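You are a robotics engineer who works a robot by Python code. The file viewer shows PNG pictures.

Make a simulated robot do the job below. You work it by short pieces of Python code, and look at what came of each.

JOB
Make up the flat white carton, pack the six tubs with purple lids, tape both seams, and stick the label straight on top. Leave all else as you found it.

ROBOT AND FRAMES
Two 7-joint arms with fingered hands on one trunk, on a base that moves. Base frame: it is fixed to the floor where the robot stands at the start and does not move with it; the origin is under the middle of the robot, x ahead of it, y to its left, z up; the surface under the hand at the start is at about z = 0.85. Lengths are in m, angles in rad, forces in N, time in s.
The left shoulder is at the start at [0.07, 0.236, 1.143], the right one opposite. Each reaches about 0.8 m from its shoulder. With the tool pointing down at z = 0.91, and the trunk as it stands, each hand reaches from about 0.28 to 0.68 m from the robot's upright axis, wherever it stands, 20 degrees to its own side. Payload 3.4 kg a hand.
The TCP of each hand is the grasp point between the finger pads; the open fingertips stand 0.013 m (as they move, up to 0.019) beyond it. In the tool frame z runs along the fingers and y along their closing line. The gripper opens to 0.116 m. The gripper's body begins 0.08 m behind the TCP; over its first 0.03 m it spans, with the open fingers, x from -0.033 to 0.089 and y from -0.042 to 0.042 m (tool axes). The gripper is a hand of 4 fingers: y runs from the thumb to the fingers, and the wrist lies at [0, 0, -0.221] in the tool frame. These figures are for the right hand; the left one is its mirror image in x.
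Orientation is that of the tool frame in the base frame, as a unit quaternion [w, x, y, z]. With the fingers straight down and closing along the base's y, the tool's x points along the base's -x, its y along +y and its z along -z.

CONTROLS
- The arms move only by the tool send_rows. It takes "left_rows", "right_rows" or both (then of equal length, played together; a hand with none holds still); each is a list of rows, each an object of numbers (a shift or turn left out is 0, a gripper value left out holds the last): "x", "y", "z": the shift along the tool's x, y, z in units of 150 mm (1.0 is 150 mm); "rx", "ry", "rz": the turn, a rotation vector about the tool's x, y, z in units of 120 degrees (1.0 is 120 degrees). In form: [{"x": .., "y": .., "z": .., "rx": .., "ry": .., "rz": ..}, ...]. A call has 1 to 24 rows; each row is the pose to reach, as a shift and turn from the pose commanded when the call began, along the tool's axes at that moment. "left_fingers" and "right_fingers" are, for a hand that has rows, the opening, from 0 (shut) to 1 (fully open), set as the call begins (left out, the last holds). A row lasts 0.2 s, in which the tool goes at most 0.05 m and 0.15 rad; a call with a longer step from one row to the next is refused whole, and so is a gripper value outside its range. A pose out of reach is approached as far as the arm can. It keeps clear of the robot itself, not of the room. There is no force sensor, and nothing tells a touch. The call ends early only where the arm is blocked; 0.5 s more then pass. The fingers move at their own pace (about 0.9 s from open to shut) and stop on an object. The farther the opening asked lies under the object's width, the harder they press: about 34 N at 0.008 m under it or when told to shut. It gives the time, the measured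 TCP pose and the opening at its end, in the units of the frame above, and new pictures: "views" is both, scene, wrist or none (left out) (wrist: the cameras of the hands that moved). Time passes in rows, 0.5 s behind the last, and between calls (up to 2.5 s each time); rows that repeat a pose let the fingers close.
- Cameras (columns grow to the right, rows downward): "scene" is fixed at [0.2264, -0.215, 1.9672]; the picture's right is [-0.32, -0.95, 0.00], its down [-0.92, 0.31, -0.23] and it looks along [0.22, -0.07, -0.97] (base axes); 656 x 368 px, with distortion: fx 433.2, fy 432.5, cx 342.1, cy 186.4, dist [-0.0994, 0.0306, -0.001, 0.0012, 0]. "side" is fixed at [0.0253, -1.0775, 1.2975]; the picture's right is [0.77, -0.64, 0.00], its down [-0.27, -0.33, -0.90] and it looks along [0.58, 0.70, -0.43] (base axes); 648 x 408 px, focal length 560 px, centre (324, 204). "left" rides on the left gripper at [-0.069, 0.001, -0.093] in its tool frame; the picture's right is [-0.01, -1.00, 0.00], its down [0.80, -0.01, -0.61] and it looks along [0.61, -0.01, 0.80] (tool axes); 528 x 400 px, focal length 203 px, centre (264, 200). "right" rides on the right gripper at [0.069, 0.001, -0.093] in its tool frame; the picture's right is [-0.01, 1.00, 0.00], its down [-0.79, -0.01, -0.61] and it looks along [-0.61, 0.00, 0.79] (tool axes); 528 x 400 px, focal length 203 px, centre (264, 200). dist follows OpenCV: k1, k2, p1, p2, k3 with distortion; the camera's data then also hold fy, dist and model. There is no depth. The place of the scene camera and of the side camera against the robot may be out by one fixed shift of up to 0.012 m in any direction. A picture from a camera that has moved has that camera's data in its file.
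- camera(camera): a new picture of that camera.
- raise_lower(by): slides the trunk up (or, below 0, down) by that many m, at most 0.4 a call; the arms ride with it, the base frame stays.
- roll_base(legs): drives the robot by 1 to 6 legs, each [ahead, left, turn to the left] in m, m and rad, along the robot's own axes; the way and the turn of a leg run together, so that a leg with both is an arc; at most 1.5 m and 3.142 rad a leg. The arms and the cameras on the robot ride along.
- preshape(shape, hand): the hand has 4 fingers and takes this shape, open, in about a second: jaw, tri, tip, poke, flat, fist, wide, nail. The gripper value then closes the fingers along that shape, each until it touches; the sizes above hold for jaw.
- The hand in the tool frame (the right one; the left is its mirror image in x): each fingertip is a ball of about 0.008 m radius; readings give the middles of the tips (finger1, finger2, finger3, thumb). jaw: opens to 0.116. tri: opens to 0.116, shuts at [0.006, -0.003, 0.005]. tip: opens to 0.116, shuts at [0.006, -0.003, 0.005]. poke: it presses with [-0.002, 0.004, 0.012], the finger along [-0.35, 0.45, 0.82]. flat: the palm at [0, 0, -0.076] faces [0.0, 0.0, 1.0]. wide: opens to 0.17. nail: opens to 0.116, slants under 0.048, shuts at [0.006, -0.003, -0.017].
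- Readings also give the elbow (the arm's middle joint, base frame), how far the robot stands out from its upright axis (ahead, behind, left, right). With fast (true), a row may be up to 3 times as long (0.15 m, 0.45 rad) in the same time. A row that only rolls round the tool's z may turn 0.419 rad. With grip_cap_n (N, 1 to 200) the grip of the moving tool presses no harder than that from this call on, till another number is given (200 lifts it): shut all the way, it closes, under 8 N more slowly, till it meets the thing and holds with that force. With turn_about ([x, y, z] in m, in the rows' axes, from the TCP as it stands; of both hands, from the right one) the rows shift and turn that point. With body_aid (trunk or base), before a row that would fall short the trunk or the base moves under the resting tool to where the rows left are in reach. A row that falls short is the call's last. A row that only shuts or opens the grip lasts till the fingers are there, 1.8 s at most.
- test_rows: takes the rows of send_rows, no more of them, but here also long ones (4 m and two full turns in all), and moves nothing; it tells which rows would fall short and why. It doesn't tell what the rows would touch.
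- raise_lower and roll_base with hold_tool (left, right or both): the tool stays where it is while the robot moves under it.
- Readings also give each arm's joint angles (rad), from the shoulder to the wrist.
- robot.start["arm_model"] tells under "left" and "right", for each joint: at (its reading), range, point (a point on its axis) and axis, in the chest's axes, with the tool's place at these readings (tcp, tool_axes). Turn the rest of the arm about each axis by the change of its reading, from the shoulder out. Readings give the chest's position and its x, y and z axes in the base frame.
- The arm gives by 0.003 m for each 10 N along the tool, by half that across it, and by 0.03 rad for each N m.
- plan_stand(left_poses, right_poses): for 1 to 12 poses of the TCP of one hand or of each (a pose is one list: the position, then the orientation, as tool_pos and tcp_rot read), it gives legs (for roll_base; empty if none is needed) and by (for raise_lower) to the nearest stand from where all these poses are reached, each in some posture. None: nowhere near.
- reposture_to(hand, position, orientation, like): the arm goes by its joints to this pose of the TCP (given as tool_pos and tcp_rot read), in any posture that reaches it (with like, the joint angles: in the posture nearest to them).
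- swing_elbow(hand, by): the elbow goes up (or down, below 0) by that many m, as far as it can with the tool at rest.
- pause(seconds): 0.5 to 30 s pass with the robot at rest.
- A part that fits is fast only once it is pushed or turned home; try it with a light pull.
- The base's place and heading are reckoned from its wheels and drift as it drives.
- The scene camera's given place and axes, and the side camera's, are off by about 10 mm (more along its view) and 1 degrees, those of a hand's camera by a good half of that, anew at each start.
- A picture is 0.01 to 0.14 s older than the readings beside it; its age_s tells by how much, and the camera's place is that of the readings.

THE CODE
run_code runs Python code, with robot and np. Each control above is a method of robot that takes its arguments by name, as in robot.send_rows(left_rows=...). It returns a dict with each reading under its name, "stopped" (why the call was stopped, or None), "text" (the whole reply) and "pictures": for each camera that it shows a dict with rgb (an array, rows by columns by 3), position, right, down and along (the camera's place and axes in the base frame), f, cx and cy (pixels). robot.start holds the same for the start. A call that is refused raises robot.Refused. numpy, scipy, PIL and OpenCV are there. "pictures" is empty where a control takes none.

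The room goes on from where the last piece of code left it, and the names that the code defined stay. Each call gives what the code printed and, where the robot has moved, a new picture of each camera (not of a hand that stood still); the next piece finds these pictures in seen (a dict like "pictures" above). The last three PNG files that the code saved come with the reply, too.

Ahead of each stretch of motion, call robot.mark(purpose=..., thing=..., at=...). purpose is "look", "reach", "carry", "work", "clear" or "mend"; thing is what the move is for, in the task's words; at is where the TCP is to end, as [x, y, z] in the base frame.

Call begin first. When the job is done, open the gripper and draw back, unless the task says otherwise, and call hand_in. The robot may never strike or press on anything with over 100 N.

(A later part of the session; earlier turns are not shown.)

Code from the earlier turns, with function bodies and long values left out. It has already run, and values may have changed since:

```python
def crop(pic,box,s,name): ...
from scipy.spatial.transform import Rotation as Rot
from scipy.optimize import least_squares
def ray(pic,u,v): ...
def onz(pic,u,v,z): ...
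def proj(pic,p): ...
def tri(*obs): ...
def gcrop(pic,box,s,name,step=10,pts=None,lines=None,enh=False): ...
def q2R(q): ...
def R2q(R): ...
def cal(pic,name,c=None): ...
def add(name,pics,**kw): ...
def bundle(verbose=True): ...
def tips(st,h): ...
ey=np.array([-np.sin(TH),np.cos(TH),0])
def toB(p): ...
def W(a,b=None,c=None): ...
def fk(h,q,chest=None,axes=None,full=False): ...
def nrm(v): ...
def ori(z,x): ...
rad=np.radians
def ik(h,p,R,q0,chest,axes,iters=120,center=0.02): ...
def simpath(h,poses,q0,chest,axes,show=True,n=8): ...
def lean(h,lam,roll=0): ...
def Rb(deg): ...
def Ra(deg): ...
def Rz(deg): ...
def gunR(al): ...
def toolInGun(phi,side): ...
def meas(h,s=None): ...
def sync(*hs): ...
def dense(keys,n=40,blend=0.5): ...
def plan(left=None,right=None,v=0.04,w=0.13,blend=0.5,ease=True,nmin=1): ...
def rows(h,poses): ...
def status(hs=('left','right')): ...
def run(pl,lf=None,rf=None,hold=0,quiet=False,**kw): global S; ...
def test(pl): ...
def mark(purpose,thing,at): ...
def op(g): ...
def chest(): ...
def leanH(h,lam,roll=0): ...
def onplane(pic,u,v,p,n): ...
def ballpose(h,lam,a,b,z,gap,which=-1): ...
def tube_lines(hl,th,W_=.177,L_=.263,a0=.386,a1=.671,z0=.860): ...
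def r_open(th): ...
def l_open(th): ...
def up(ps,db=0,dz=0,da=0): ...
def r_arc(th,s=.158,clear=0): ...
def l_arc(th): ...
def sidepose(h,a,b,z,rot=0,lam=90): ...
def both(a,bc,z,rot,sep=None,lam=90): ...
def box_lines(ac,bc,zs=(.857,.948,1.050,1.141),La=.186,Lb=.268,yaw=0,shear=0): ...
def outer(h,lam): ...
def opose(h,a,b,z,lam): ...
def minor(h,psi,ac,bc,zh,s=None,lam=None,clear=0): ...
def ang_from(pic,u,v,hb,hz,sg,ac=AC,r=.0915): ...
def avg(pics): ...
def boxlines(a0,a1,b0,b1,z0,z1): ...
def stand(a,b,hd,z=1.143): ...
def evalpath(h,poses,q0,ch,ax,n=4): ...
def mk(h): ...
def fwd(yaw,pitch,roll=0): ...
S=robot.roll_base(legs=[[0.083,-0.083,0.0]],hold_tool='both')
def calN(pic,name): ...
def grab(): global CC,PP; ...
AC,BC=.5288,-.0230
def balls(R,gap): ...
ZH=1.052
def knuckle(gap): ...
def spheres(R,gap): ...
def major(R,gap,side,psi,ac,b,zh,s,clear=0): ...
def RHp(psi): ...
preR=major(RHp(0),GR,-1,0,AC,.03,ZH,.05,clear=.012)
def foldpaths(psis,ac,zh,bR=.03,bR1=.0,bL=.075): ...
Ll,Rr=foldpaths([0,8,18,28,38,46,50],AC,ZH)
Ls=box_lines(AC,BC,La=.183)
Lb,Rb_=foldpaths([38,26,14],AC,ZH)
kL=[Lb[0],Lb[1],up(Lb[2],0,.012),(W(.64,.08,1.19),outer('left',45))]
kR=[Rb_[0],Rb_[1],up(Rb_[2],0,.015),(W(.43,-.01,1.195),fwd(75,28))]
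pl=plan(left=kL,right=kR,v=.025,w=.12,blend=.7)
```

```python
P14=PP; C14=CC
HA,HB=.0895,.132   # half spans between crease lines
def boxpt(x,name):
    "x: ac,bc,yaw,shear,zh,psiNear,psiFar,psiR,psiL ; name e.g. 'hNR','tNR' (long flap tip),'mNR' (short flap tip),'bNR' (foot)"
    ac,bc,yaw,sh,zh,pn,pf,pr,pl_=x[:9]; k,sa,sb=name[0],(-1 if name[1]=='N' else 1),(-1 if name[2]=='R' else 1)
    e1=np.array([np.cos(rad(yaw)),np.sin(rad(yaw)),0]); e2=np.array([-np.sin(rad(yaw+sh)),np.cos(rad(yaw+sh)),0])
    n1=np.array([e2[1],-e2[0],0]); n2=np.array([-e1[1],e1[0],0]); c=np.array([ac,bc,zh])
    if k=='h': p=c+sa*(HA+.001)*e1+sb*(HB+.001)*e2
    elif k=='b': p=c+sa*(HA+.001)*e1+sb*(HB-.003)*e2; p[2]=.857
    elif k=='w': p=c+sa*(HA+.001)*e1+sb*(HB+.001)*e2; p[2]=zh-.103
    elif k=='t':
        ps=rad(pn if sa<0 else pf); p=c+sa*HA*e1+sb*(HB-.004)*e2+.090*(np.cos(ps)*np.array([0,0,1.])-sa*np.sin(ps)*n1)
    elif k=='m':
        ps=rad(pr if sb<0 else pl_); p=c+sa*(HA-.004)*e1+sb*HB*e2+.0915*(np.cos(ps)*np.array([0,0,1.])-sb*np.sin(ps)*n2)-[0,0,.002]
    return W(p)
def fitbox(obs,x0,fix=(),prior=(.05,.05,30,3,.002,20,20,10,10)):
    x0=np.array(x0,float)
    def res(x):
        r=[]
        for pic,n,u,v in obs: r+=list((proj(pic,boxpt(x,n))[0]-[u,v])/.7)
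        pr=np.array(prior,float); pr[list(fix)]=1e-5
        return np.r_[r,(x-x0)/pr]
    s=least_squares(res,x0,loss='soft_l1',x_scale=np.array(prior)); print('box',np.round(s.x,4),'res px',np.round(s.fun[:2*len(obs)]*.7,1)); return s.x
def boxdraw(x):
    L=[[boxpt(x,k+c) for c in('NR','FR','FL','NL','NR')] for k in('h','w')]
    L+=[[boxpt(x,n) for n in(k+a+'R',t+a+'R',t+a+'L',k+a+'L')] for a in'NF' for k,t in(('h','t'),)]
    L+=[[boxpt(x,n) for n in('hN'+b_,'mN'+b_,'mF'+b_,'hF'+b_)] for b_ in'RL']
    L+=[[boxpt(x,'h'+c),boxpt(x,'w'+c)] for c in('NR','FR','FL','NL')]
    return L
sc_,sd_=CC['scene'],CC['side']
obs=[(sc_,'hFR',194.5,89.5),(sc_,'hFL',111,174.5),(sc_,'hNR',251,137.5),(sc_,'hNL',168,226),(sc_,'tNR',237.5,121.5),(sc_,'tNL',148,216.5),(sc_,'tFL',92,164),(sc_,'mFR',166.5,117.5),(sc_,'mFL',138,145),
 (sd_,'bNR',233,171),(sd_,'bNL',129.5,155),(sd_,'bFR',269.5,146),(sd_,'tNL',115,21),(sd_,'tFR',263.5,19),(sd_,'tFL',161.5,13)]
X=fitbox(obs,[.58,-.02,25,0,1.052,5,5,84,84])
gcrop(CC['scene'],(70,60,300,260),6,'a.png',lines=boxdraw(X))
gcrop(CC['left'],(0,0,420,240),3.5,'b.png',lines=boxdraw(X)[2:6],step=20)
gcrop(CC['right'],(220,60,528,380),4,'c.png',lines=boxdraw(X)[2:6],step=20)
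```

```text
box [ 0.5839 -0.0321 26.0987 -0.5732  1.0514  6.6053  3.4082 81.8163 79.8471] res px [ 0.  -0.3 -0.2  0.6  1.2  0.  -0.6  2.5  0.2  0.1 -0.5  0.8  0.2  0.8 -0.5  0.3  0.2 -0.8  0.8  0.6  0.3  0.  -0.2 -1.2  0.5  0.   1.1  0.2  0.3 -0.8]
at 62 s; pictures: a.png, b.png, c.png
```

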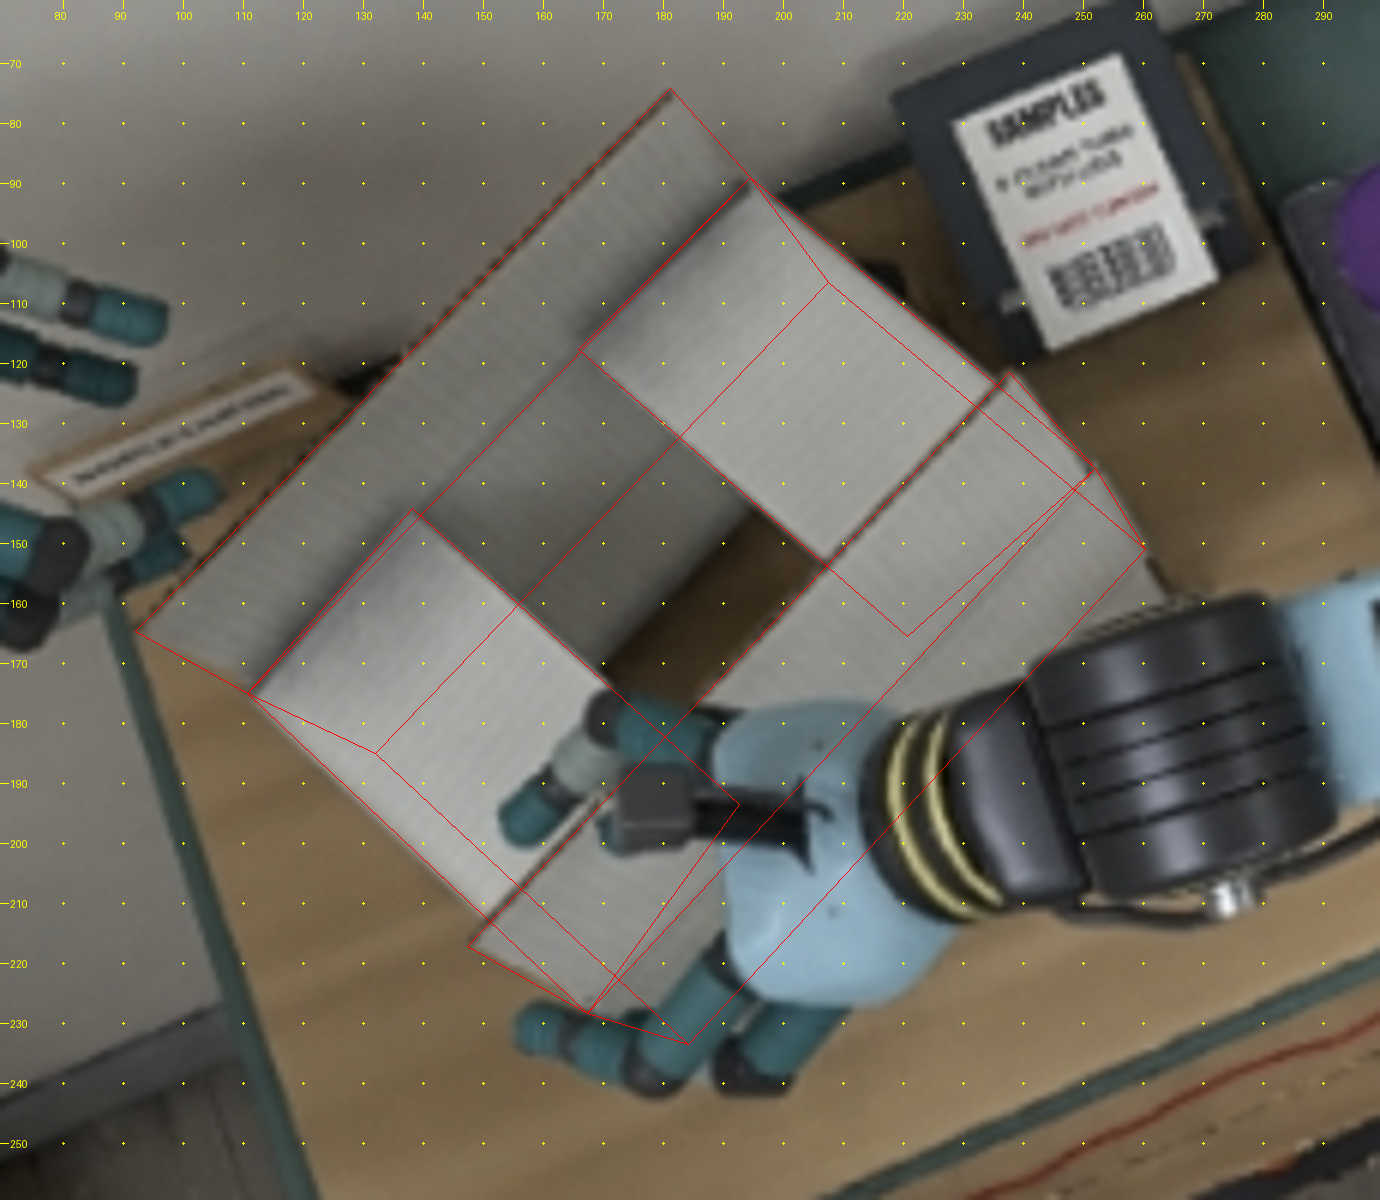

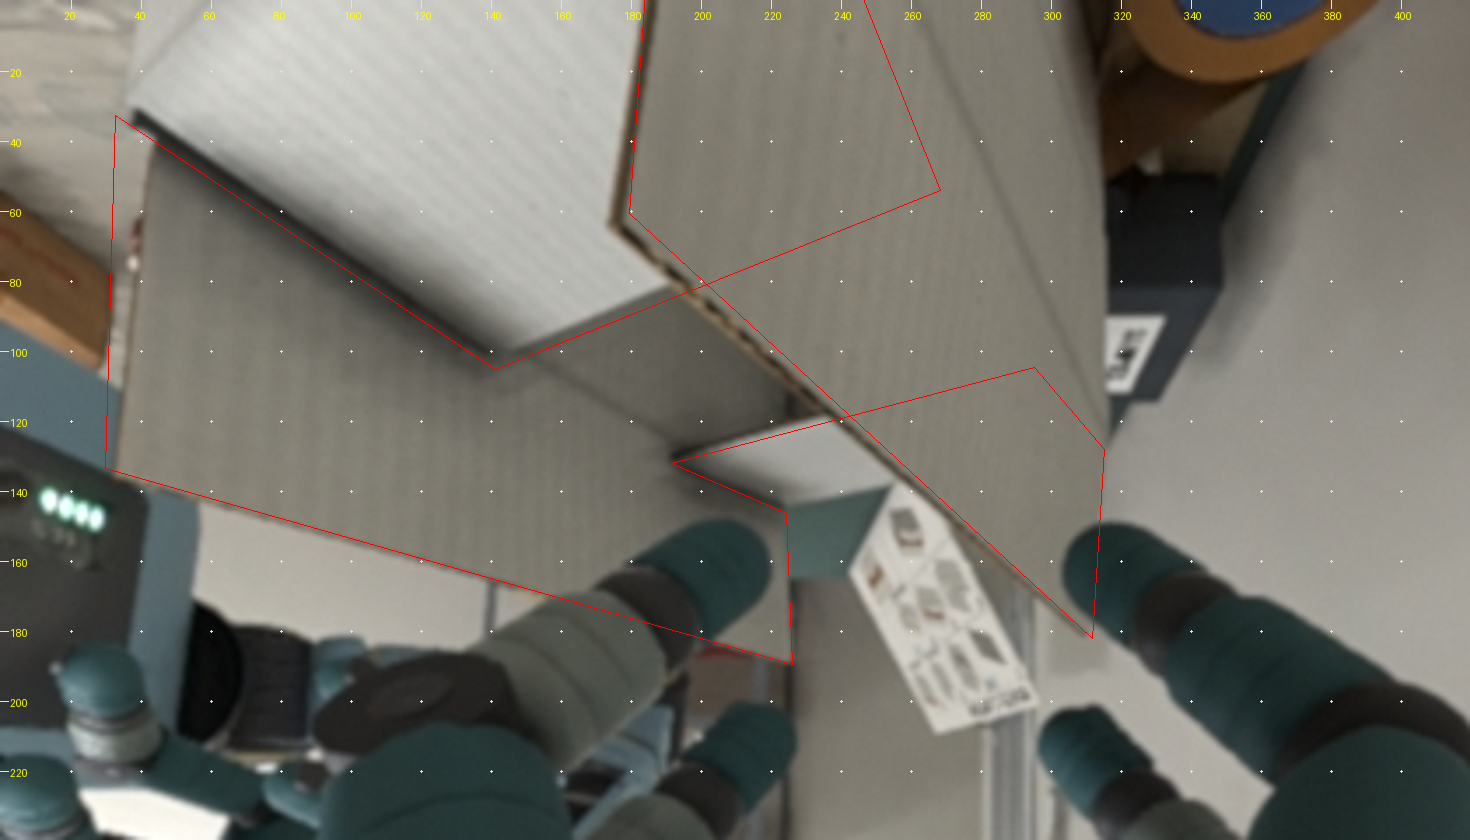

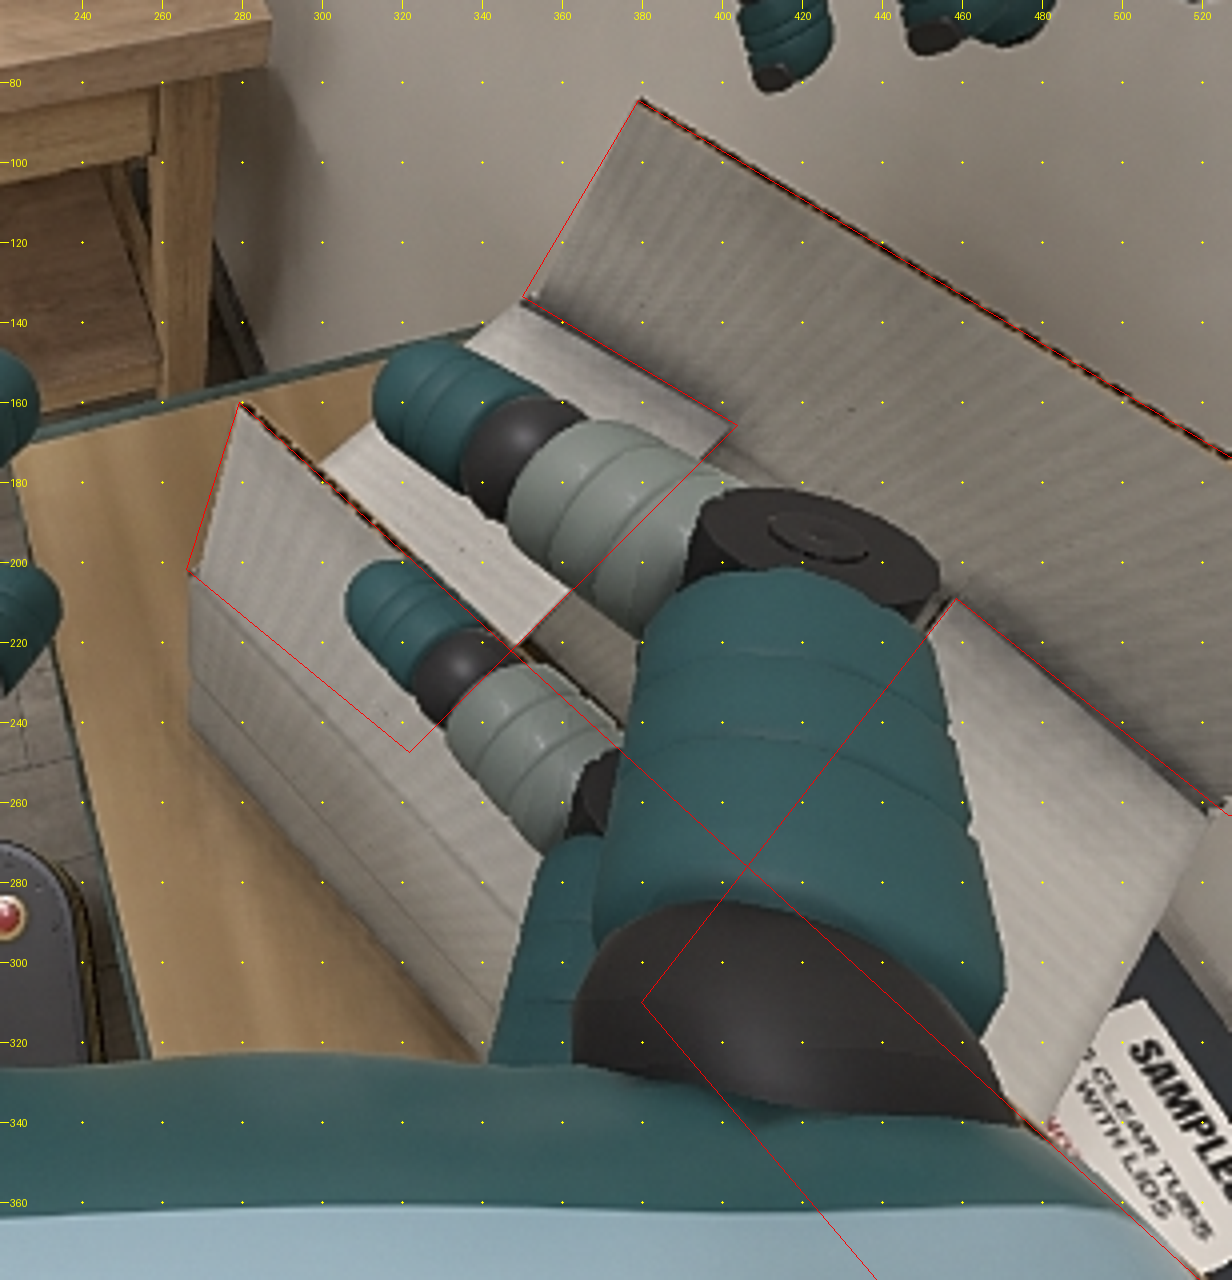

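```python
def inbox(ps,ac,bc,yaw,dz=0):
    "pose given for a box at bench origin (0,0), yaw 0 -> actual box"
    return W(ac,bc,dz)+Rz(yaw)@ps[0],Rz(yaw)@ps[1]
FLIP=Rot.from_rotvec([0,0,np.pi]).as_matrix()
def mpose(h,psi,lam,s,bx,dz=0,clear=0,zh=1.048):
    p,R=minor(h,psi,0,0,zh,s=s,lam=lam,clear=clear)
    return inbox((p,R@FLIP if h=='right' else R),*bx,dz)
def hpose(h,b,z,lam,bx,a=0):
    p,R=opose(h,a,(-b if h=='right' else b),z,lam); return inbox((p,R@FLIP if h=='right' else R),*bx)
bx0=(X[0],X[1],X[2]); bx1=(.527,-.022,0)
def bxi(t): return tuple(np.array(bx0)*(1-t)+np.array(bx1)*t)
K={}
for h in('left','right'):
    K[h]=[(W(.56,.075,1.195),Rz(18)@outer('left',43)) if h=='left' else (W(.54,-.07,1.205),fwd(98,40)),
          hpose(h,.085,1.175,40,bx0),hpose(h,.075,1.115,35,bx0),mpose(h,84,30,.062,bx0),mpose(h,118,23,.066,bx0),mpose(h,152,14,.076,bx0)]
pl1=plan(left=K['left'],right=K['right'],v=.035,w=.13,blend=.8)
test(pl1)
K2={h:[mpose(h,160,10,.080,bxi(.1),.002),mpose(h,166,6,.082,bxi(.4),.006),mpose(h,171,3,.085,bxi(.7),.006),mpose(h,174,2,.086,bx1,.005),mpose(h,174,2,.086,bx1,0)] for h in K}
for h in K: simpath(h,[(str(i),*k) for i,k in enumerate(K[h]+K2[h])],S[h+'_joint angles'],*chest())
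```

```text
13 rows: right hand would fall short: row 7, 8, 9 (row 7: the arm is stretched; short by 0.015 m and 0.052 rad; another posture of the arm reaches the last pose; with body_aid the robot looks for a place from which the rows are in reach)
left fingertips at the last pose, as now bent (base frame): [[0.511, 0.084, 0.99], [0.531, 0.053, 1.0], [0.583, 0.085, 1.001], [0.565, 0.116, 0.991]]
right fingertips at the last pose, as now bent (base frame): [[0.639, -0.005, 1.001], [0.659, -0.036, 0.991], [0.606, -0.069, 0.991], [0.587, -0.037, 1.001]]
l 0          err 0.000 worst 0.000 q [ 1.67  1.16 -1.    1.75 -1.05  1.52  1.18] elb [0.32 0.36 1.17]
l 1          err 0.000 worst 0.000 q [ 1.76  1.18 -1.11  1.93 -1.14  1.44  1.44] elb [0.31 0.37 1.18]
l 2          err 0.000 worst 0.000 q [ 1.73  1.18 -1.23  2.   -1.22  1.37  1.44] elb [0.32 0.37 1.17]
l 3          err 0.000 worst 0.000 q [ 1.71  1.16 -1.32  2.02 -1.29  1.36  1.46] elb [0.32 0.36 1.17]
l 4          err 0.000 worst 0.000 q [ 1.71  1.05 -1.41  1.98 -1.36  1.41  1.5 ] elb [0.35 0.34 1.17]
l 5          err 0.000 worst 0.000 q [ 1.71  0.99 -1.52  1.96 -1.42  1.46  1.53] elb [0.36 0.33 1.17]
l 6          err 0.000 worst 0.000 q [ 1.74  0.97 -1.57  1.94 -1.41  1.5   1.49] elb [0.36 0.33 1.17]
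l 7          err 0.000 worst 0.000 q [ 1.78  0.97 -1.61  1.94 -1.39  1.55  1.35] elb [0.36 0.33 1.18]
l 8          err 0.000 worst 0.000 q [ 1.8   0.98 -1.65  1.96 -1.4   1.57  1.21] elb [0.36 0.33 1.18]
l 9          err 0.000 worst 0.000 q [ 1.81  1.   -1.67  1.97 -1.4   1.58  1.07] elb [0.36 0.33 1.18]
l 10         err 0.000 worst 0.000 q [ 1.8   1.   -1.68  1.98 -1.41  1.57  1.07] elb [0.36 0.33 1.18]
r 0          err 0.000 worst 0.000 q [ 1.63  0.29 -0.96  1.3  -1.1   1.51 -2.21] elb [ 0.38 -0.41  1.18]
r 1          err 0.028 worst 0.028 q [ 1.86 -0.07 -1.18  0.35 -1.07  1.92 -2.93] elb [ 0.38 -0.29  1.24]
r 2          err 0.005 worst 0.031 q [ 1.73 -0.16 -0.87  0.35 -1.52  1.92 -3.  ] elb [ 0.39 -0.3   1.2 ]
r 3          err 0.000 worst 0.004 q [ 1.74 -0.07 -1.34  0.52 -1.14  1.77 -2.98] elb [ 0.39 -0.31  1.2 ]
r 4          err 0.000 worst 0.000 q [ 1.71 -0.03 -1.41  0.7  -1.2   1.69 -2.89] elb [ 0.39 -0.32  1.19]
r 5          err 0.000 worst 0.000 q [ 1.69 -0.02 -1.51  0.8  -1.29  1.62 -2.84] elb [ 0.4  -0.33  1.18]
r 6          err 0.000 worst 0.000 q [ 1.7   0.02 -1.55  0.93 -1.32  1.59 -2.73] elb [ 0.4  -0.34  1.18]
r 7          err 0.000 worst 0.000 q [ 1.74  0.12 -1.61  1.17 -1.33  1.55 -2.45] elb [ 0.39 -0.36  1.19]
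r 8          err 0.000 worst 0.000 q [ 1.78  0.18 -1.66  1.36 -1.33  1.52 -2.2 ] elb [ 0.39 -0.38  1.2 ]
r 9          err 0.000 worst 0.000 q [ 1.82  0.23 -1.7   1.52 -1.31  1.48 -1.97] elb [ 0.38 -0.39  1.21]
r 10         err 0.000 worst 0.000 q [ 1.81  0.23 -1.71  1.52 -1.32  1.47 -1.97] elb [ 0.38 -0.39  1.21]
at 62 s; pictures: scene, side
```

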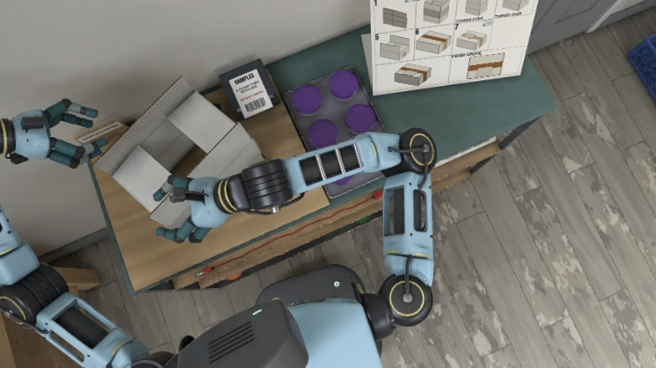

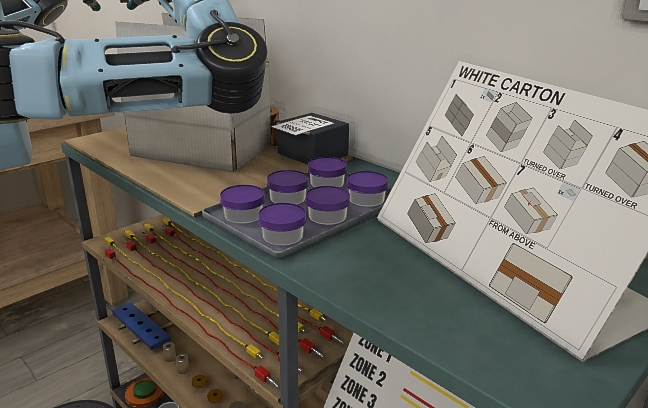

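```python
def tilt(ps,deg,yaw): return ps[0],Rot.from_rotvec(Rz(yaw)@ey*rad(deg)).as_matrix()@ps[1]
h='right'
K[h]=[(W(.525,-.055,1.19),fwd(92,42)),tilt(hpose(h,.062,1.168,32,bx0,a=0.0),-17,bx0[2]),tilt(hpose(h,.066,1.115,28,bx0,a=.002),-10,bx0[2]),tilt(mpose(h,84,25,.062,bx0),-4,bx0[2]),mpose(h,118,21,.066,bx0),mpose(h,152,14,.076,bx0)]
print(toB(K[h][1][1][:,2]))
pl1=plan(left=K['left'],right=K['right'],v=.03,w=.12,blend=.8)
r=test(pl1)
def flapclear(h,poses,x,gap):
    out=[]
    G=[np.array([boxpt(x,'h'+a+'R')*(1-u)*(1-v)+boxpt(x,'h'+a+'L')*u*(1-v)+boxpt(x,'t'+a+'R')*(1-u)*v+boxpt(x,'t'+a+'L')*u*v for u in np.linspace(0,1,53) for v in np.linspace(0,1,19)]) for a in'NF']
    G=np.vstack(G); cs=1 if h=='right' else -1
    for p,R in poses:
        o,rr=spheres(R,gap); ex_=[[cs*.072,0,-.093],[.015,.022,-.1],[-.015,.022,-.1],[.015,-.022,-.1],[-.015,-.022,-.1],[0,0,-.16],[0,0,-.221]]
        o=np.vstack([o,np.array(ex_)@R.T])+p; rr=np.r_[rr,.02,.022,.022,.022,.022,.038,.05]
        out.append(round(float((np.linalg.norm(o[:,None]-G[None],axis=2).min(1)-rr).min()),3))
    return out
for h in pl1: print(h,flapclear(h,pl1[h],X,.02))
if r['text'].startswith('every'):
    mark('mend','short flaps: press them back to the end walls',K['right'][-1][0])
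    run(pl1,lf=op(.022),rf=op(.022))
    grab(); gcrop(CC['scene'],(70,60,300,260),6,'a.png',lines=boxdraw(X)[:4])
```

```text
[-0.0105  0.585  -0.811 ]
15 rows: every row is in reach
left fingertips at the last pose, as now bent (base frame): [[0.511, 0.084, 0.99], [0.531, 0.053, 1.0], [0.583, 0.085, 1.001], [0.565, 0.116, 0.991]]
right fingertips at the last pose, as now bent (base frame): [[0.639, -0.005, 1.001], [0.659, -0.036, 0.991], [0.606, -0.069, 0.991], [0.587, -0.037, 1.001]]
left [0.026, 0.026, 0.032, 0.041, 0.047, 0.05, 0.052, 0.052, 0.034, 0.022, 0.022, 0.025, 0.029, 0.032, 0.034]
right [0.037, 0.027, 0.026, 0.022, 0.021, 0.026, 0.031, 0.033, 0.026, 0.021, 0.02, 0.025, 0.03, 0.033, 0.034]
15 rows
L B [0.553  0.0327 1.0001] err mm [ 1.  -0.2  1. ] rot [-0.005  0.002 -0.002] open 0.0216 q [ 1.36  0.93 -1.09  1.96 -1.57  1.65  1.55] elb [0.37 0.32 1.12]
R B [ 0.6167 -0.0957  1.0011] err mm [0.9 1.4 2. ] rot [-0.003  0.001  0.003] open 0.0225 q [ 1.59 -0.04 -1.28  0.82 -1.52  1.72 -2.82] elb [ 0.4  -0.32  1.16]
t 65.6 stopped None chest [ 0.0791 -0.0913  1.1434]
at 66 s; pictures: scene, right, left, side, a.png
```

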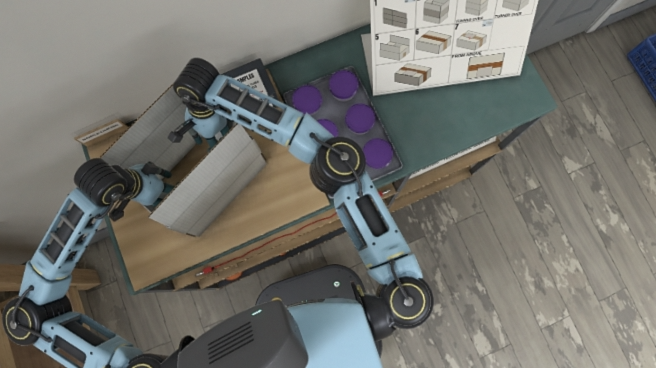

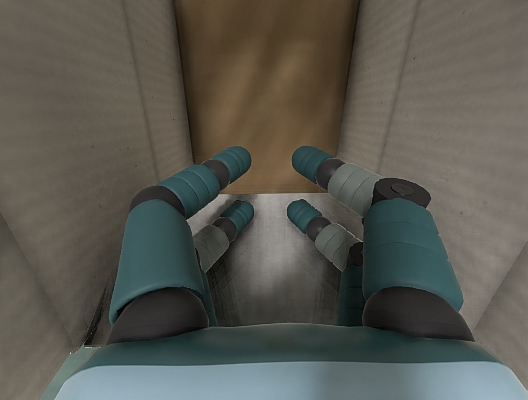

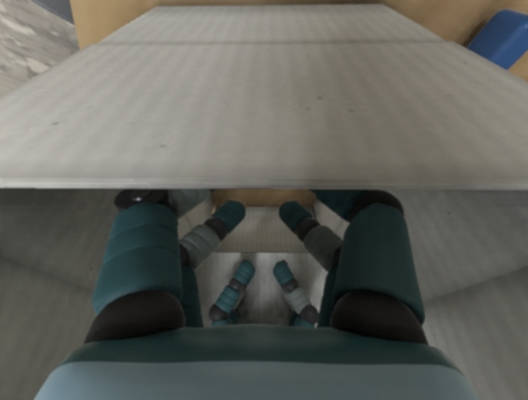

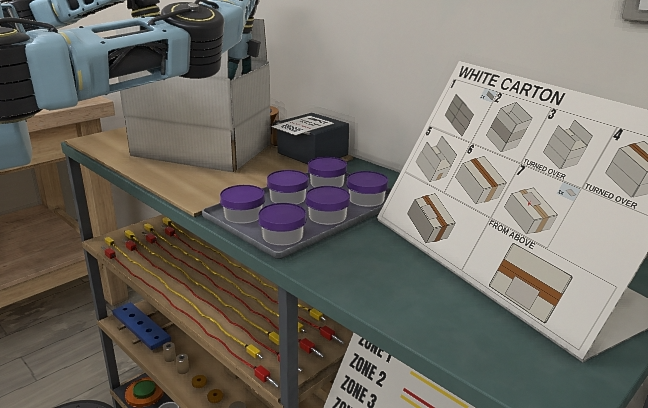

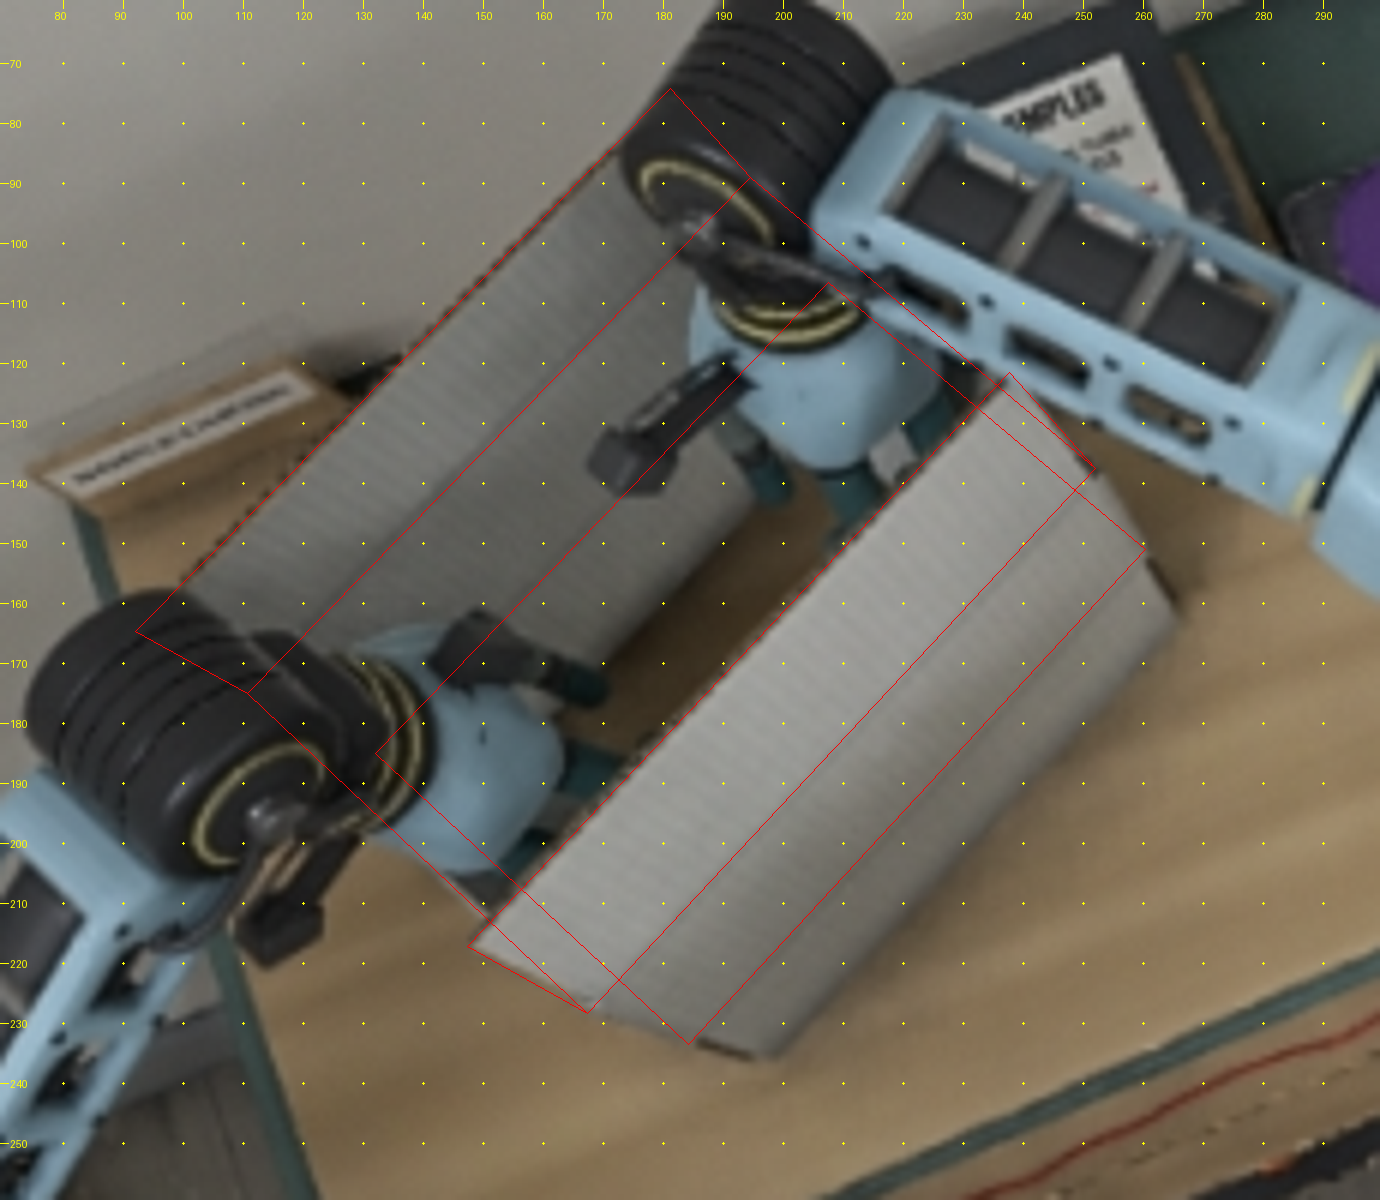

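```python
K2={h:[mpose(h,161,9,.073,bxi(.03),0),mpose(h,168,5,.071,bxi(.15),.004),mpose(h,171,3,.070,bxi(.45),.007),mpose(h,173,2,.070,bxi(.8),.007),mpose(h,174,2,.070,bx1,.004),mpose(h,174,2,.070,bx1,-.0005)] for h in K}
pl2=plan(left=K2['left'],right=K2['right'],v=.015,w=.07,blend=.8)
r=test(pl2)
if r['text'].startswith('every'):
    mark('mend','carton: crease the short flaps and set it straight',K2['right'][-1][0])
    run(pl2)
    X1=np.array([*bx1,0,1.0514,6.6,3.4,174,174])
    grab(); gcrop(CC['scene'],(70,70,300,270),6,'a.png',lines=boxdraw(X1)[:4]); gcrop(CC['side'],(80,0,290,200),6,'b.png',lines=boxdraw(X1)[:4])
    print(S['left_fingertips'],S['right_fingertips'])
```

```text
10 rows: every row is in reach
left fingertips at the last pose, as now bent (base frame): [[0.498, 0.141, 0.981], [0.501, 0.103, 0.982], [0.539, 0.107, 0.982], [0.535, 0.144, 0.981]]
right fingertips at the last pose, as now bent (base frame): [[0.554, -0.046, 0.984], [0.557, -0.084, 0.982], [0.52, -0.088, 0.982], [0.516, -0.05, 0.983]]
10 rows
L B [0.5277 0.0725 0.988 ] err mm [ 0.7 -1.6  2.1] rot [-0.     0.    -0.001] open 0.0227 q [ 1.42  0.96 -1.18  1.97 -1.54  1.82  1.1 ] elb [0.37 0.32 1.13]
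R B [ 0.5288 -0.1171  0.988 ] err mm [1.8 0.9 2.1] rot [-0.001 -0.002  0.006] open 0.0225 q [ 1.56  0.22 -1.35  1.53 -1.58  1.75 -1.94] elb [ 0.39 -0.39  1.15]
t 68.3 stopped None chest [ 0.0785 -0.091   1.1428]
[[-0.0198, 0.0181, 0.0047], [0.0187, 0.0185, 0.0051], [0.0199, -0.0194, 0.0048], [-0.0182, -0.0189, 0.0043]] [[0.019, 0.0191, 0.0041], [-0.0187, 0.0187, 0.0051], [-0.0184, -0.0186, 0.0046], [0.0185, -0.0188, 0.0045]]
at 68 s; pictures: scene, right, left, side, a.png, b.png
```

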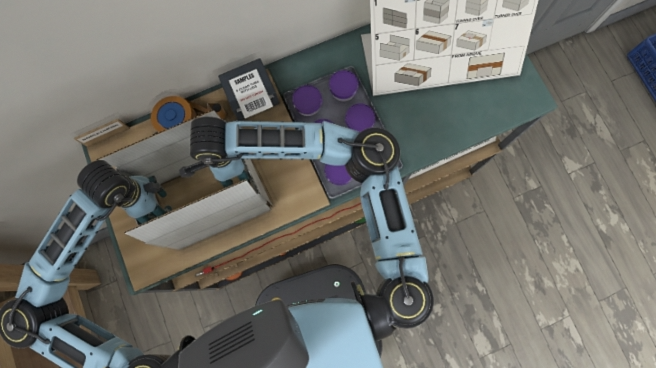

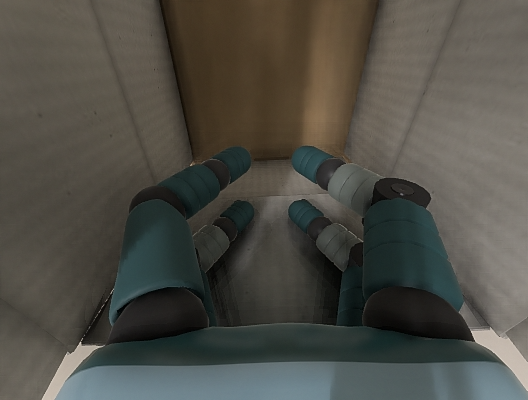

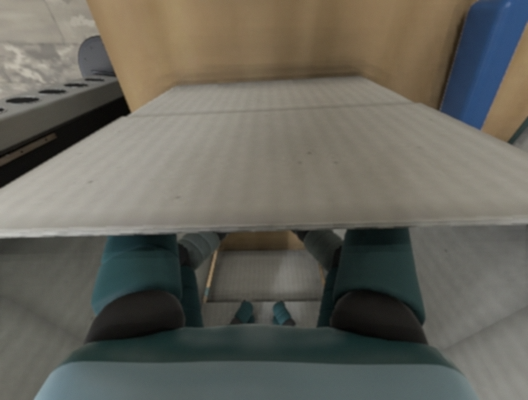

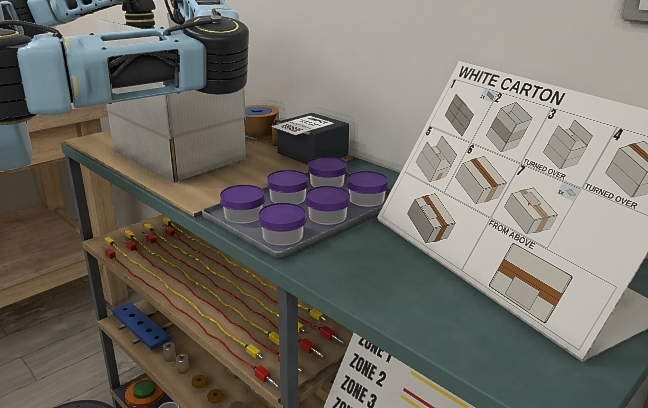

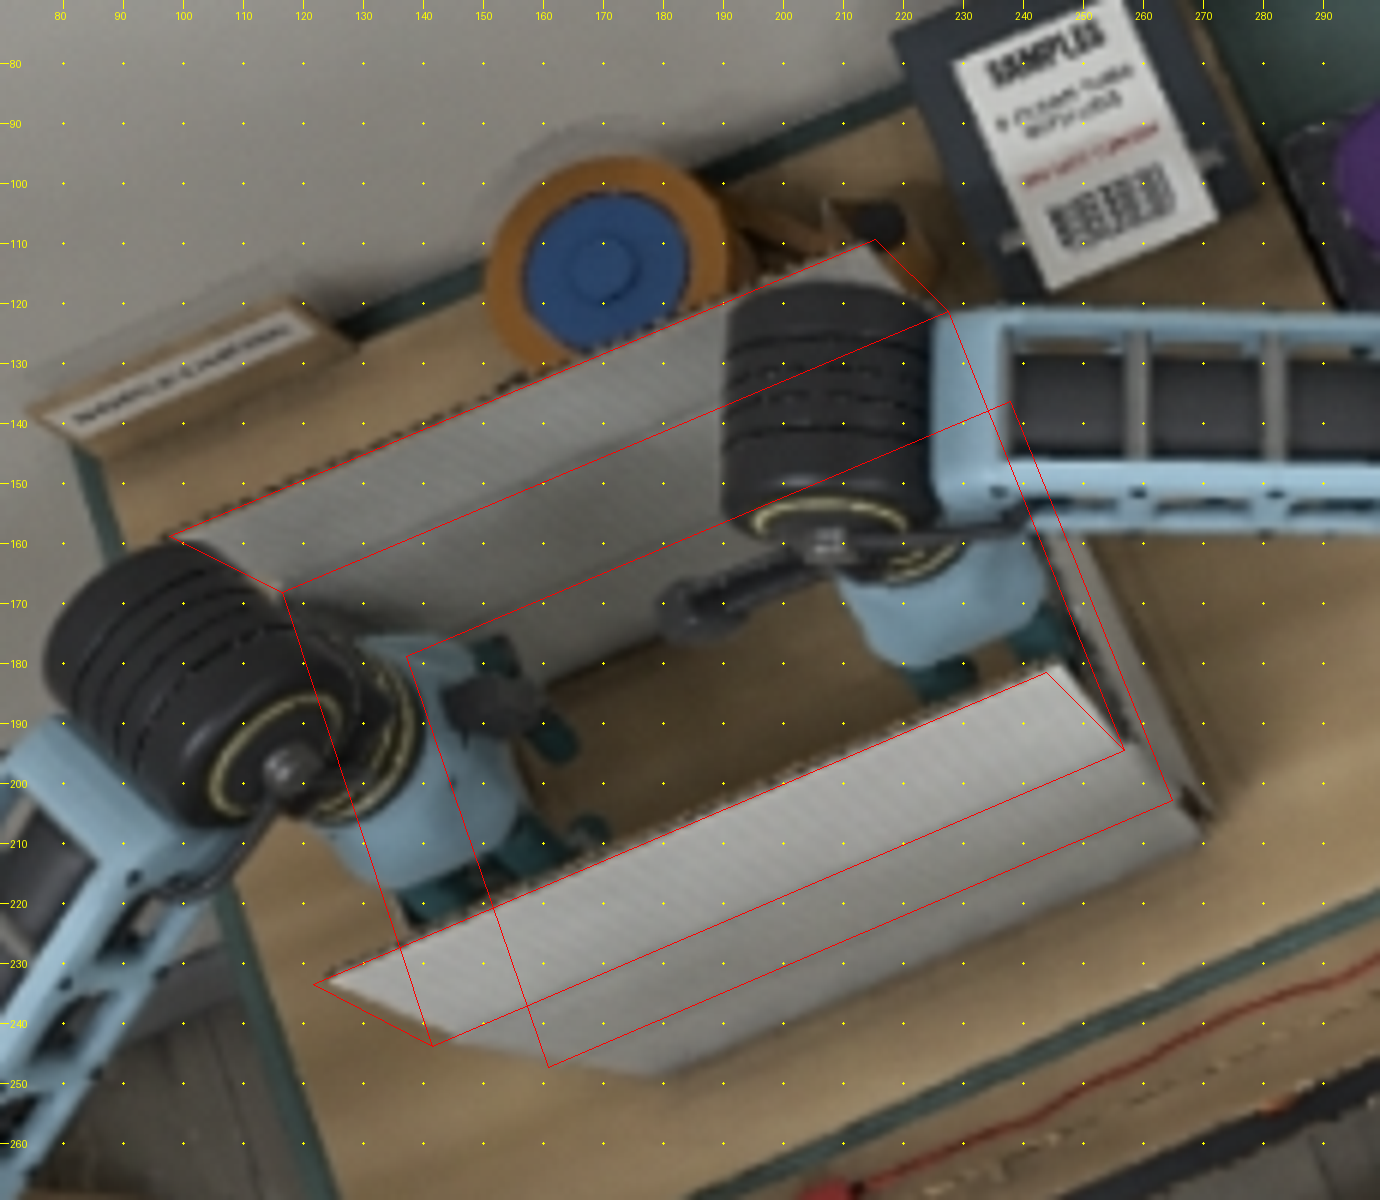

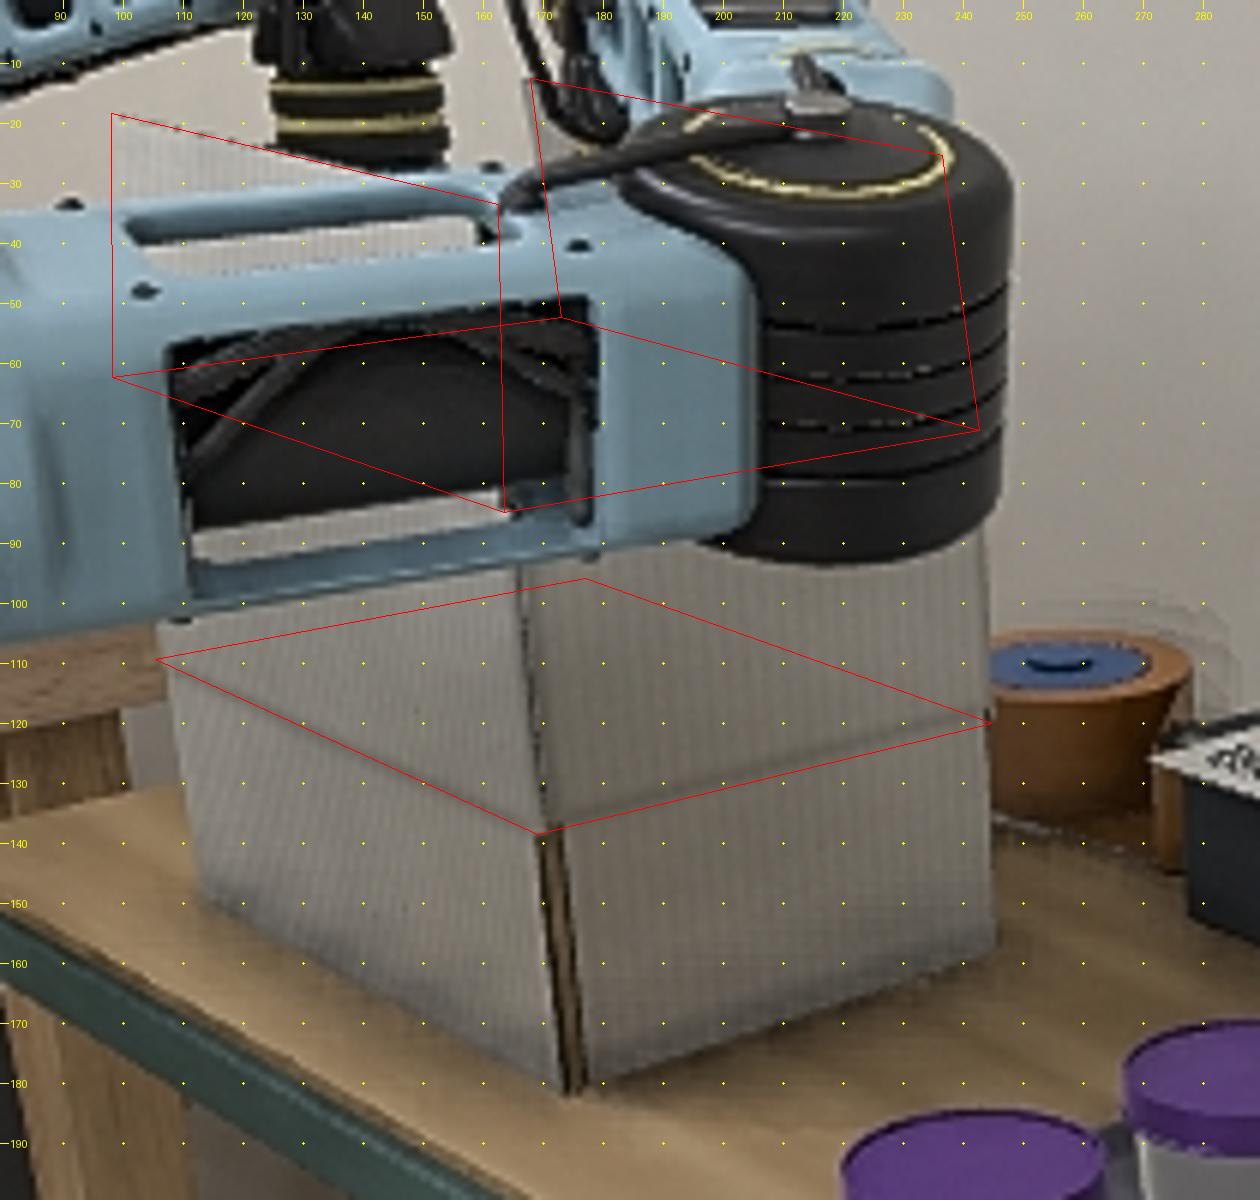

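```python
P15=PP; C15=CC
def ang_from(pic,v,hb,hz,sg,ac,r=.0915,rng=(20,130)):
    ps=np.arange(*rng,.25); e=[abs(proj(pic,W(ac,hb+sg*r*np.sin(rad(p)),hz+r*np.cos(rad(p))))[0,1]-v) for p in ps]; return ps[np.argmin(e)]
print('right minor now',ang_from(CC['right'],195.5,-.022-.132,1.048,1,.528,rng=(140,185)))
K3={h:[mpose(h,164,6,.070,bx1),mpose(h,140,15,.068,bx1),mpose(h,108,24,.064,bx1),mpose(h,78,31,.062,bx1),hpose(h,.078,1.14,38,bx1)] for h in K}
K3['left']+=[(W(.545,.07,1.19),outer('left',46))]
K3['right']+=[(W(.515,-.075,1.19),fwd(86,40))]
pl3=plan(left=K3['left'],right=K3['right'],v=.028,w=.12,blend=.8)
r=test(pl3)
for h in pl3: print(h,flapclear(h,pl3[h],X1,.022))
if r['text'].startswith('every'):
    mark('clear','short flaps: let go and come out',K3['right'][-1][0])
    run(pl3)
    X1[7:9]=90
    grab(); gcrop(CC['scene'],(70,70,300,270),6,'a.png',lines=boxdraw(X1)[:6]); gcrop(CC['left'],(40,0,500,260),3.3,'b.png',step=20,lines=boxdraw(X1)[2:6]);gcrop(CC['right'],(60,100,528,360),3.3,'c.png',step=20,lines=boxdraw(X1)[2:6])
```

```text
right minor now 170.0
10 rows: every row is in reach
left fingertips at the last pose, as now bent (base frame): [[0.517, 0.131, 1.174], [0.519, 0.103, 1.201], [0.557, 0.107, 1.201], [0.554, 0.133, 1.175]]
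right fingertips at the last pose, as now bent (base frame): [[0.539, -0.01, 1.203], [0.54, -0.033, 1.173], [0.502, -0.034, 1.173], [0.501, -0.01, 1.202]]
left [0.036, 0.033, 0.03, 0.027, 0.023, 0.023, 0.026, 0.037, 0.044, 0.048]
right [0.036, 0.033, 0.03, 0.027, 0.023, 0.023, 0.024, 0.034, 0.042, 0.047]
10 rows
L B [0.5449 0.0707 1.191 ] err mm [-0.1  0.7  1. ] rot [-0.     0.    -0.001] open 0.0212 q [ 1.48  1.05 -0.78  1.64 -0.97  1.69  0.92] elb [0.34 0.34 1.14]
R B [ 0.5155 -0.075   1.1916] err mm [0.5 0.  1.6] rot [-0.002  0.002  0.001] open 0.0219 q [ 1.51  0.41 -0.87  1.65 -1.29  1.42 -1.87] elb [ 0.37 -0.45  1.15]
t 70.8 stopped None chest [ 0.0789 -0.0909  1.1427]
at 71 s; pictures: scene, right, left, side, a.png, b.png, c.png
```

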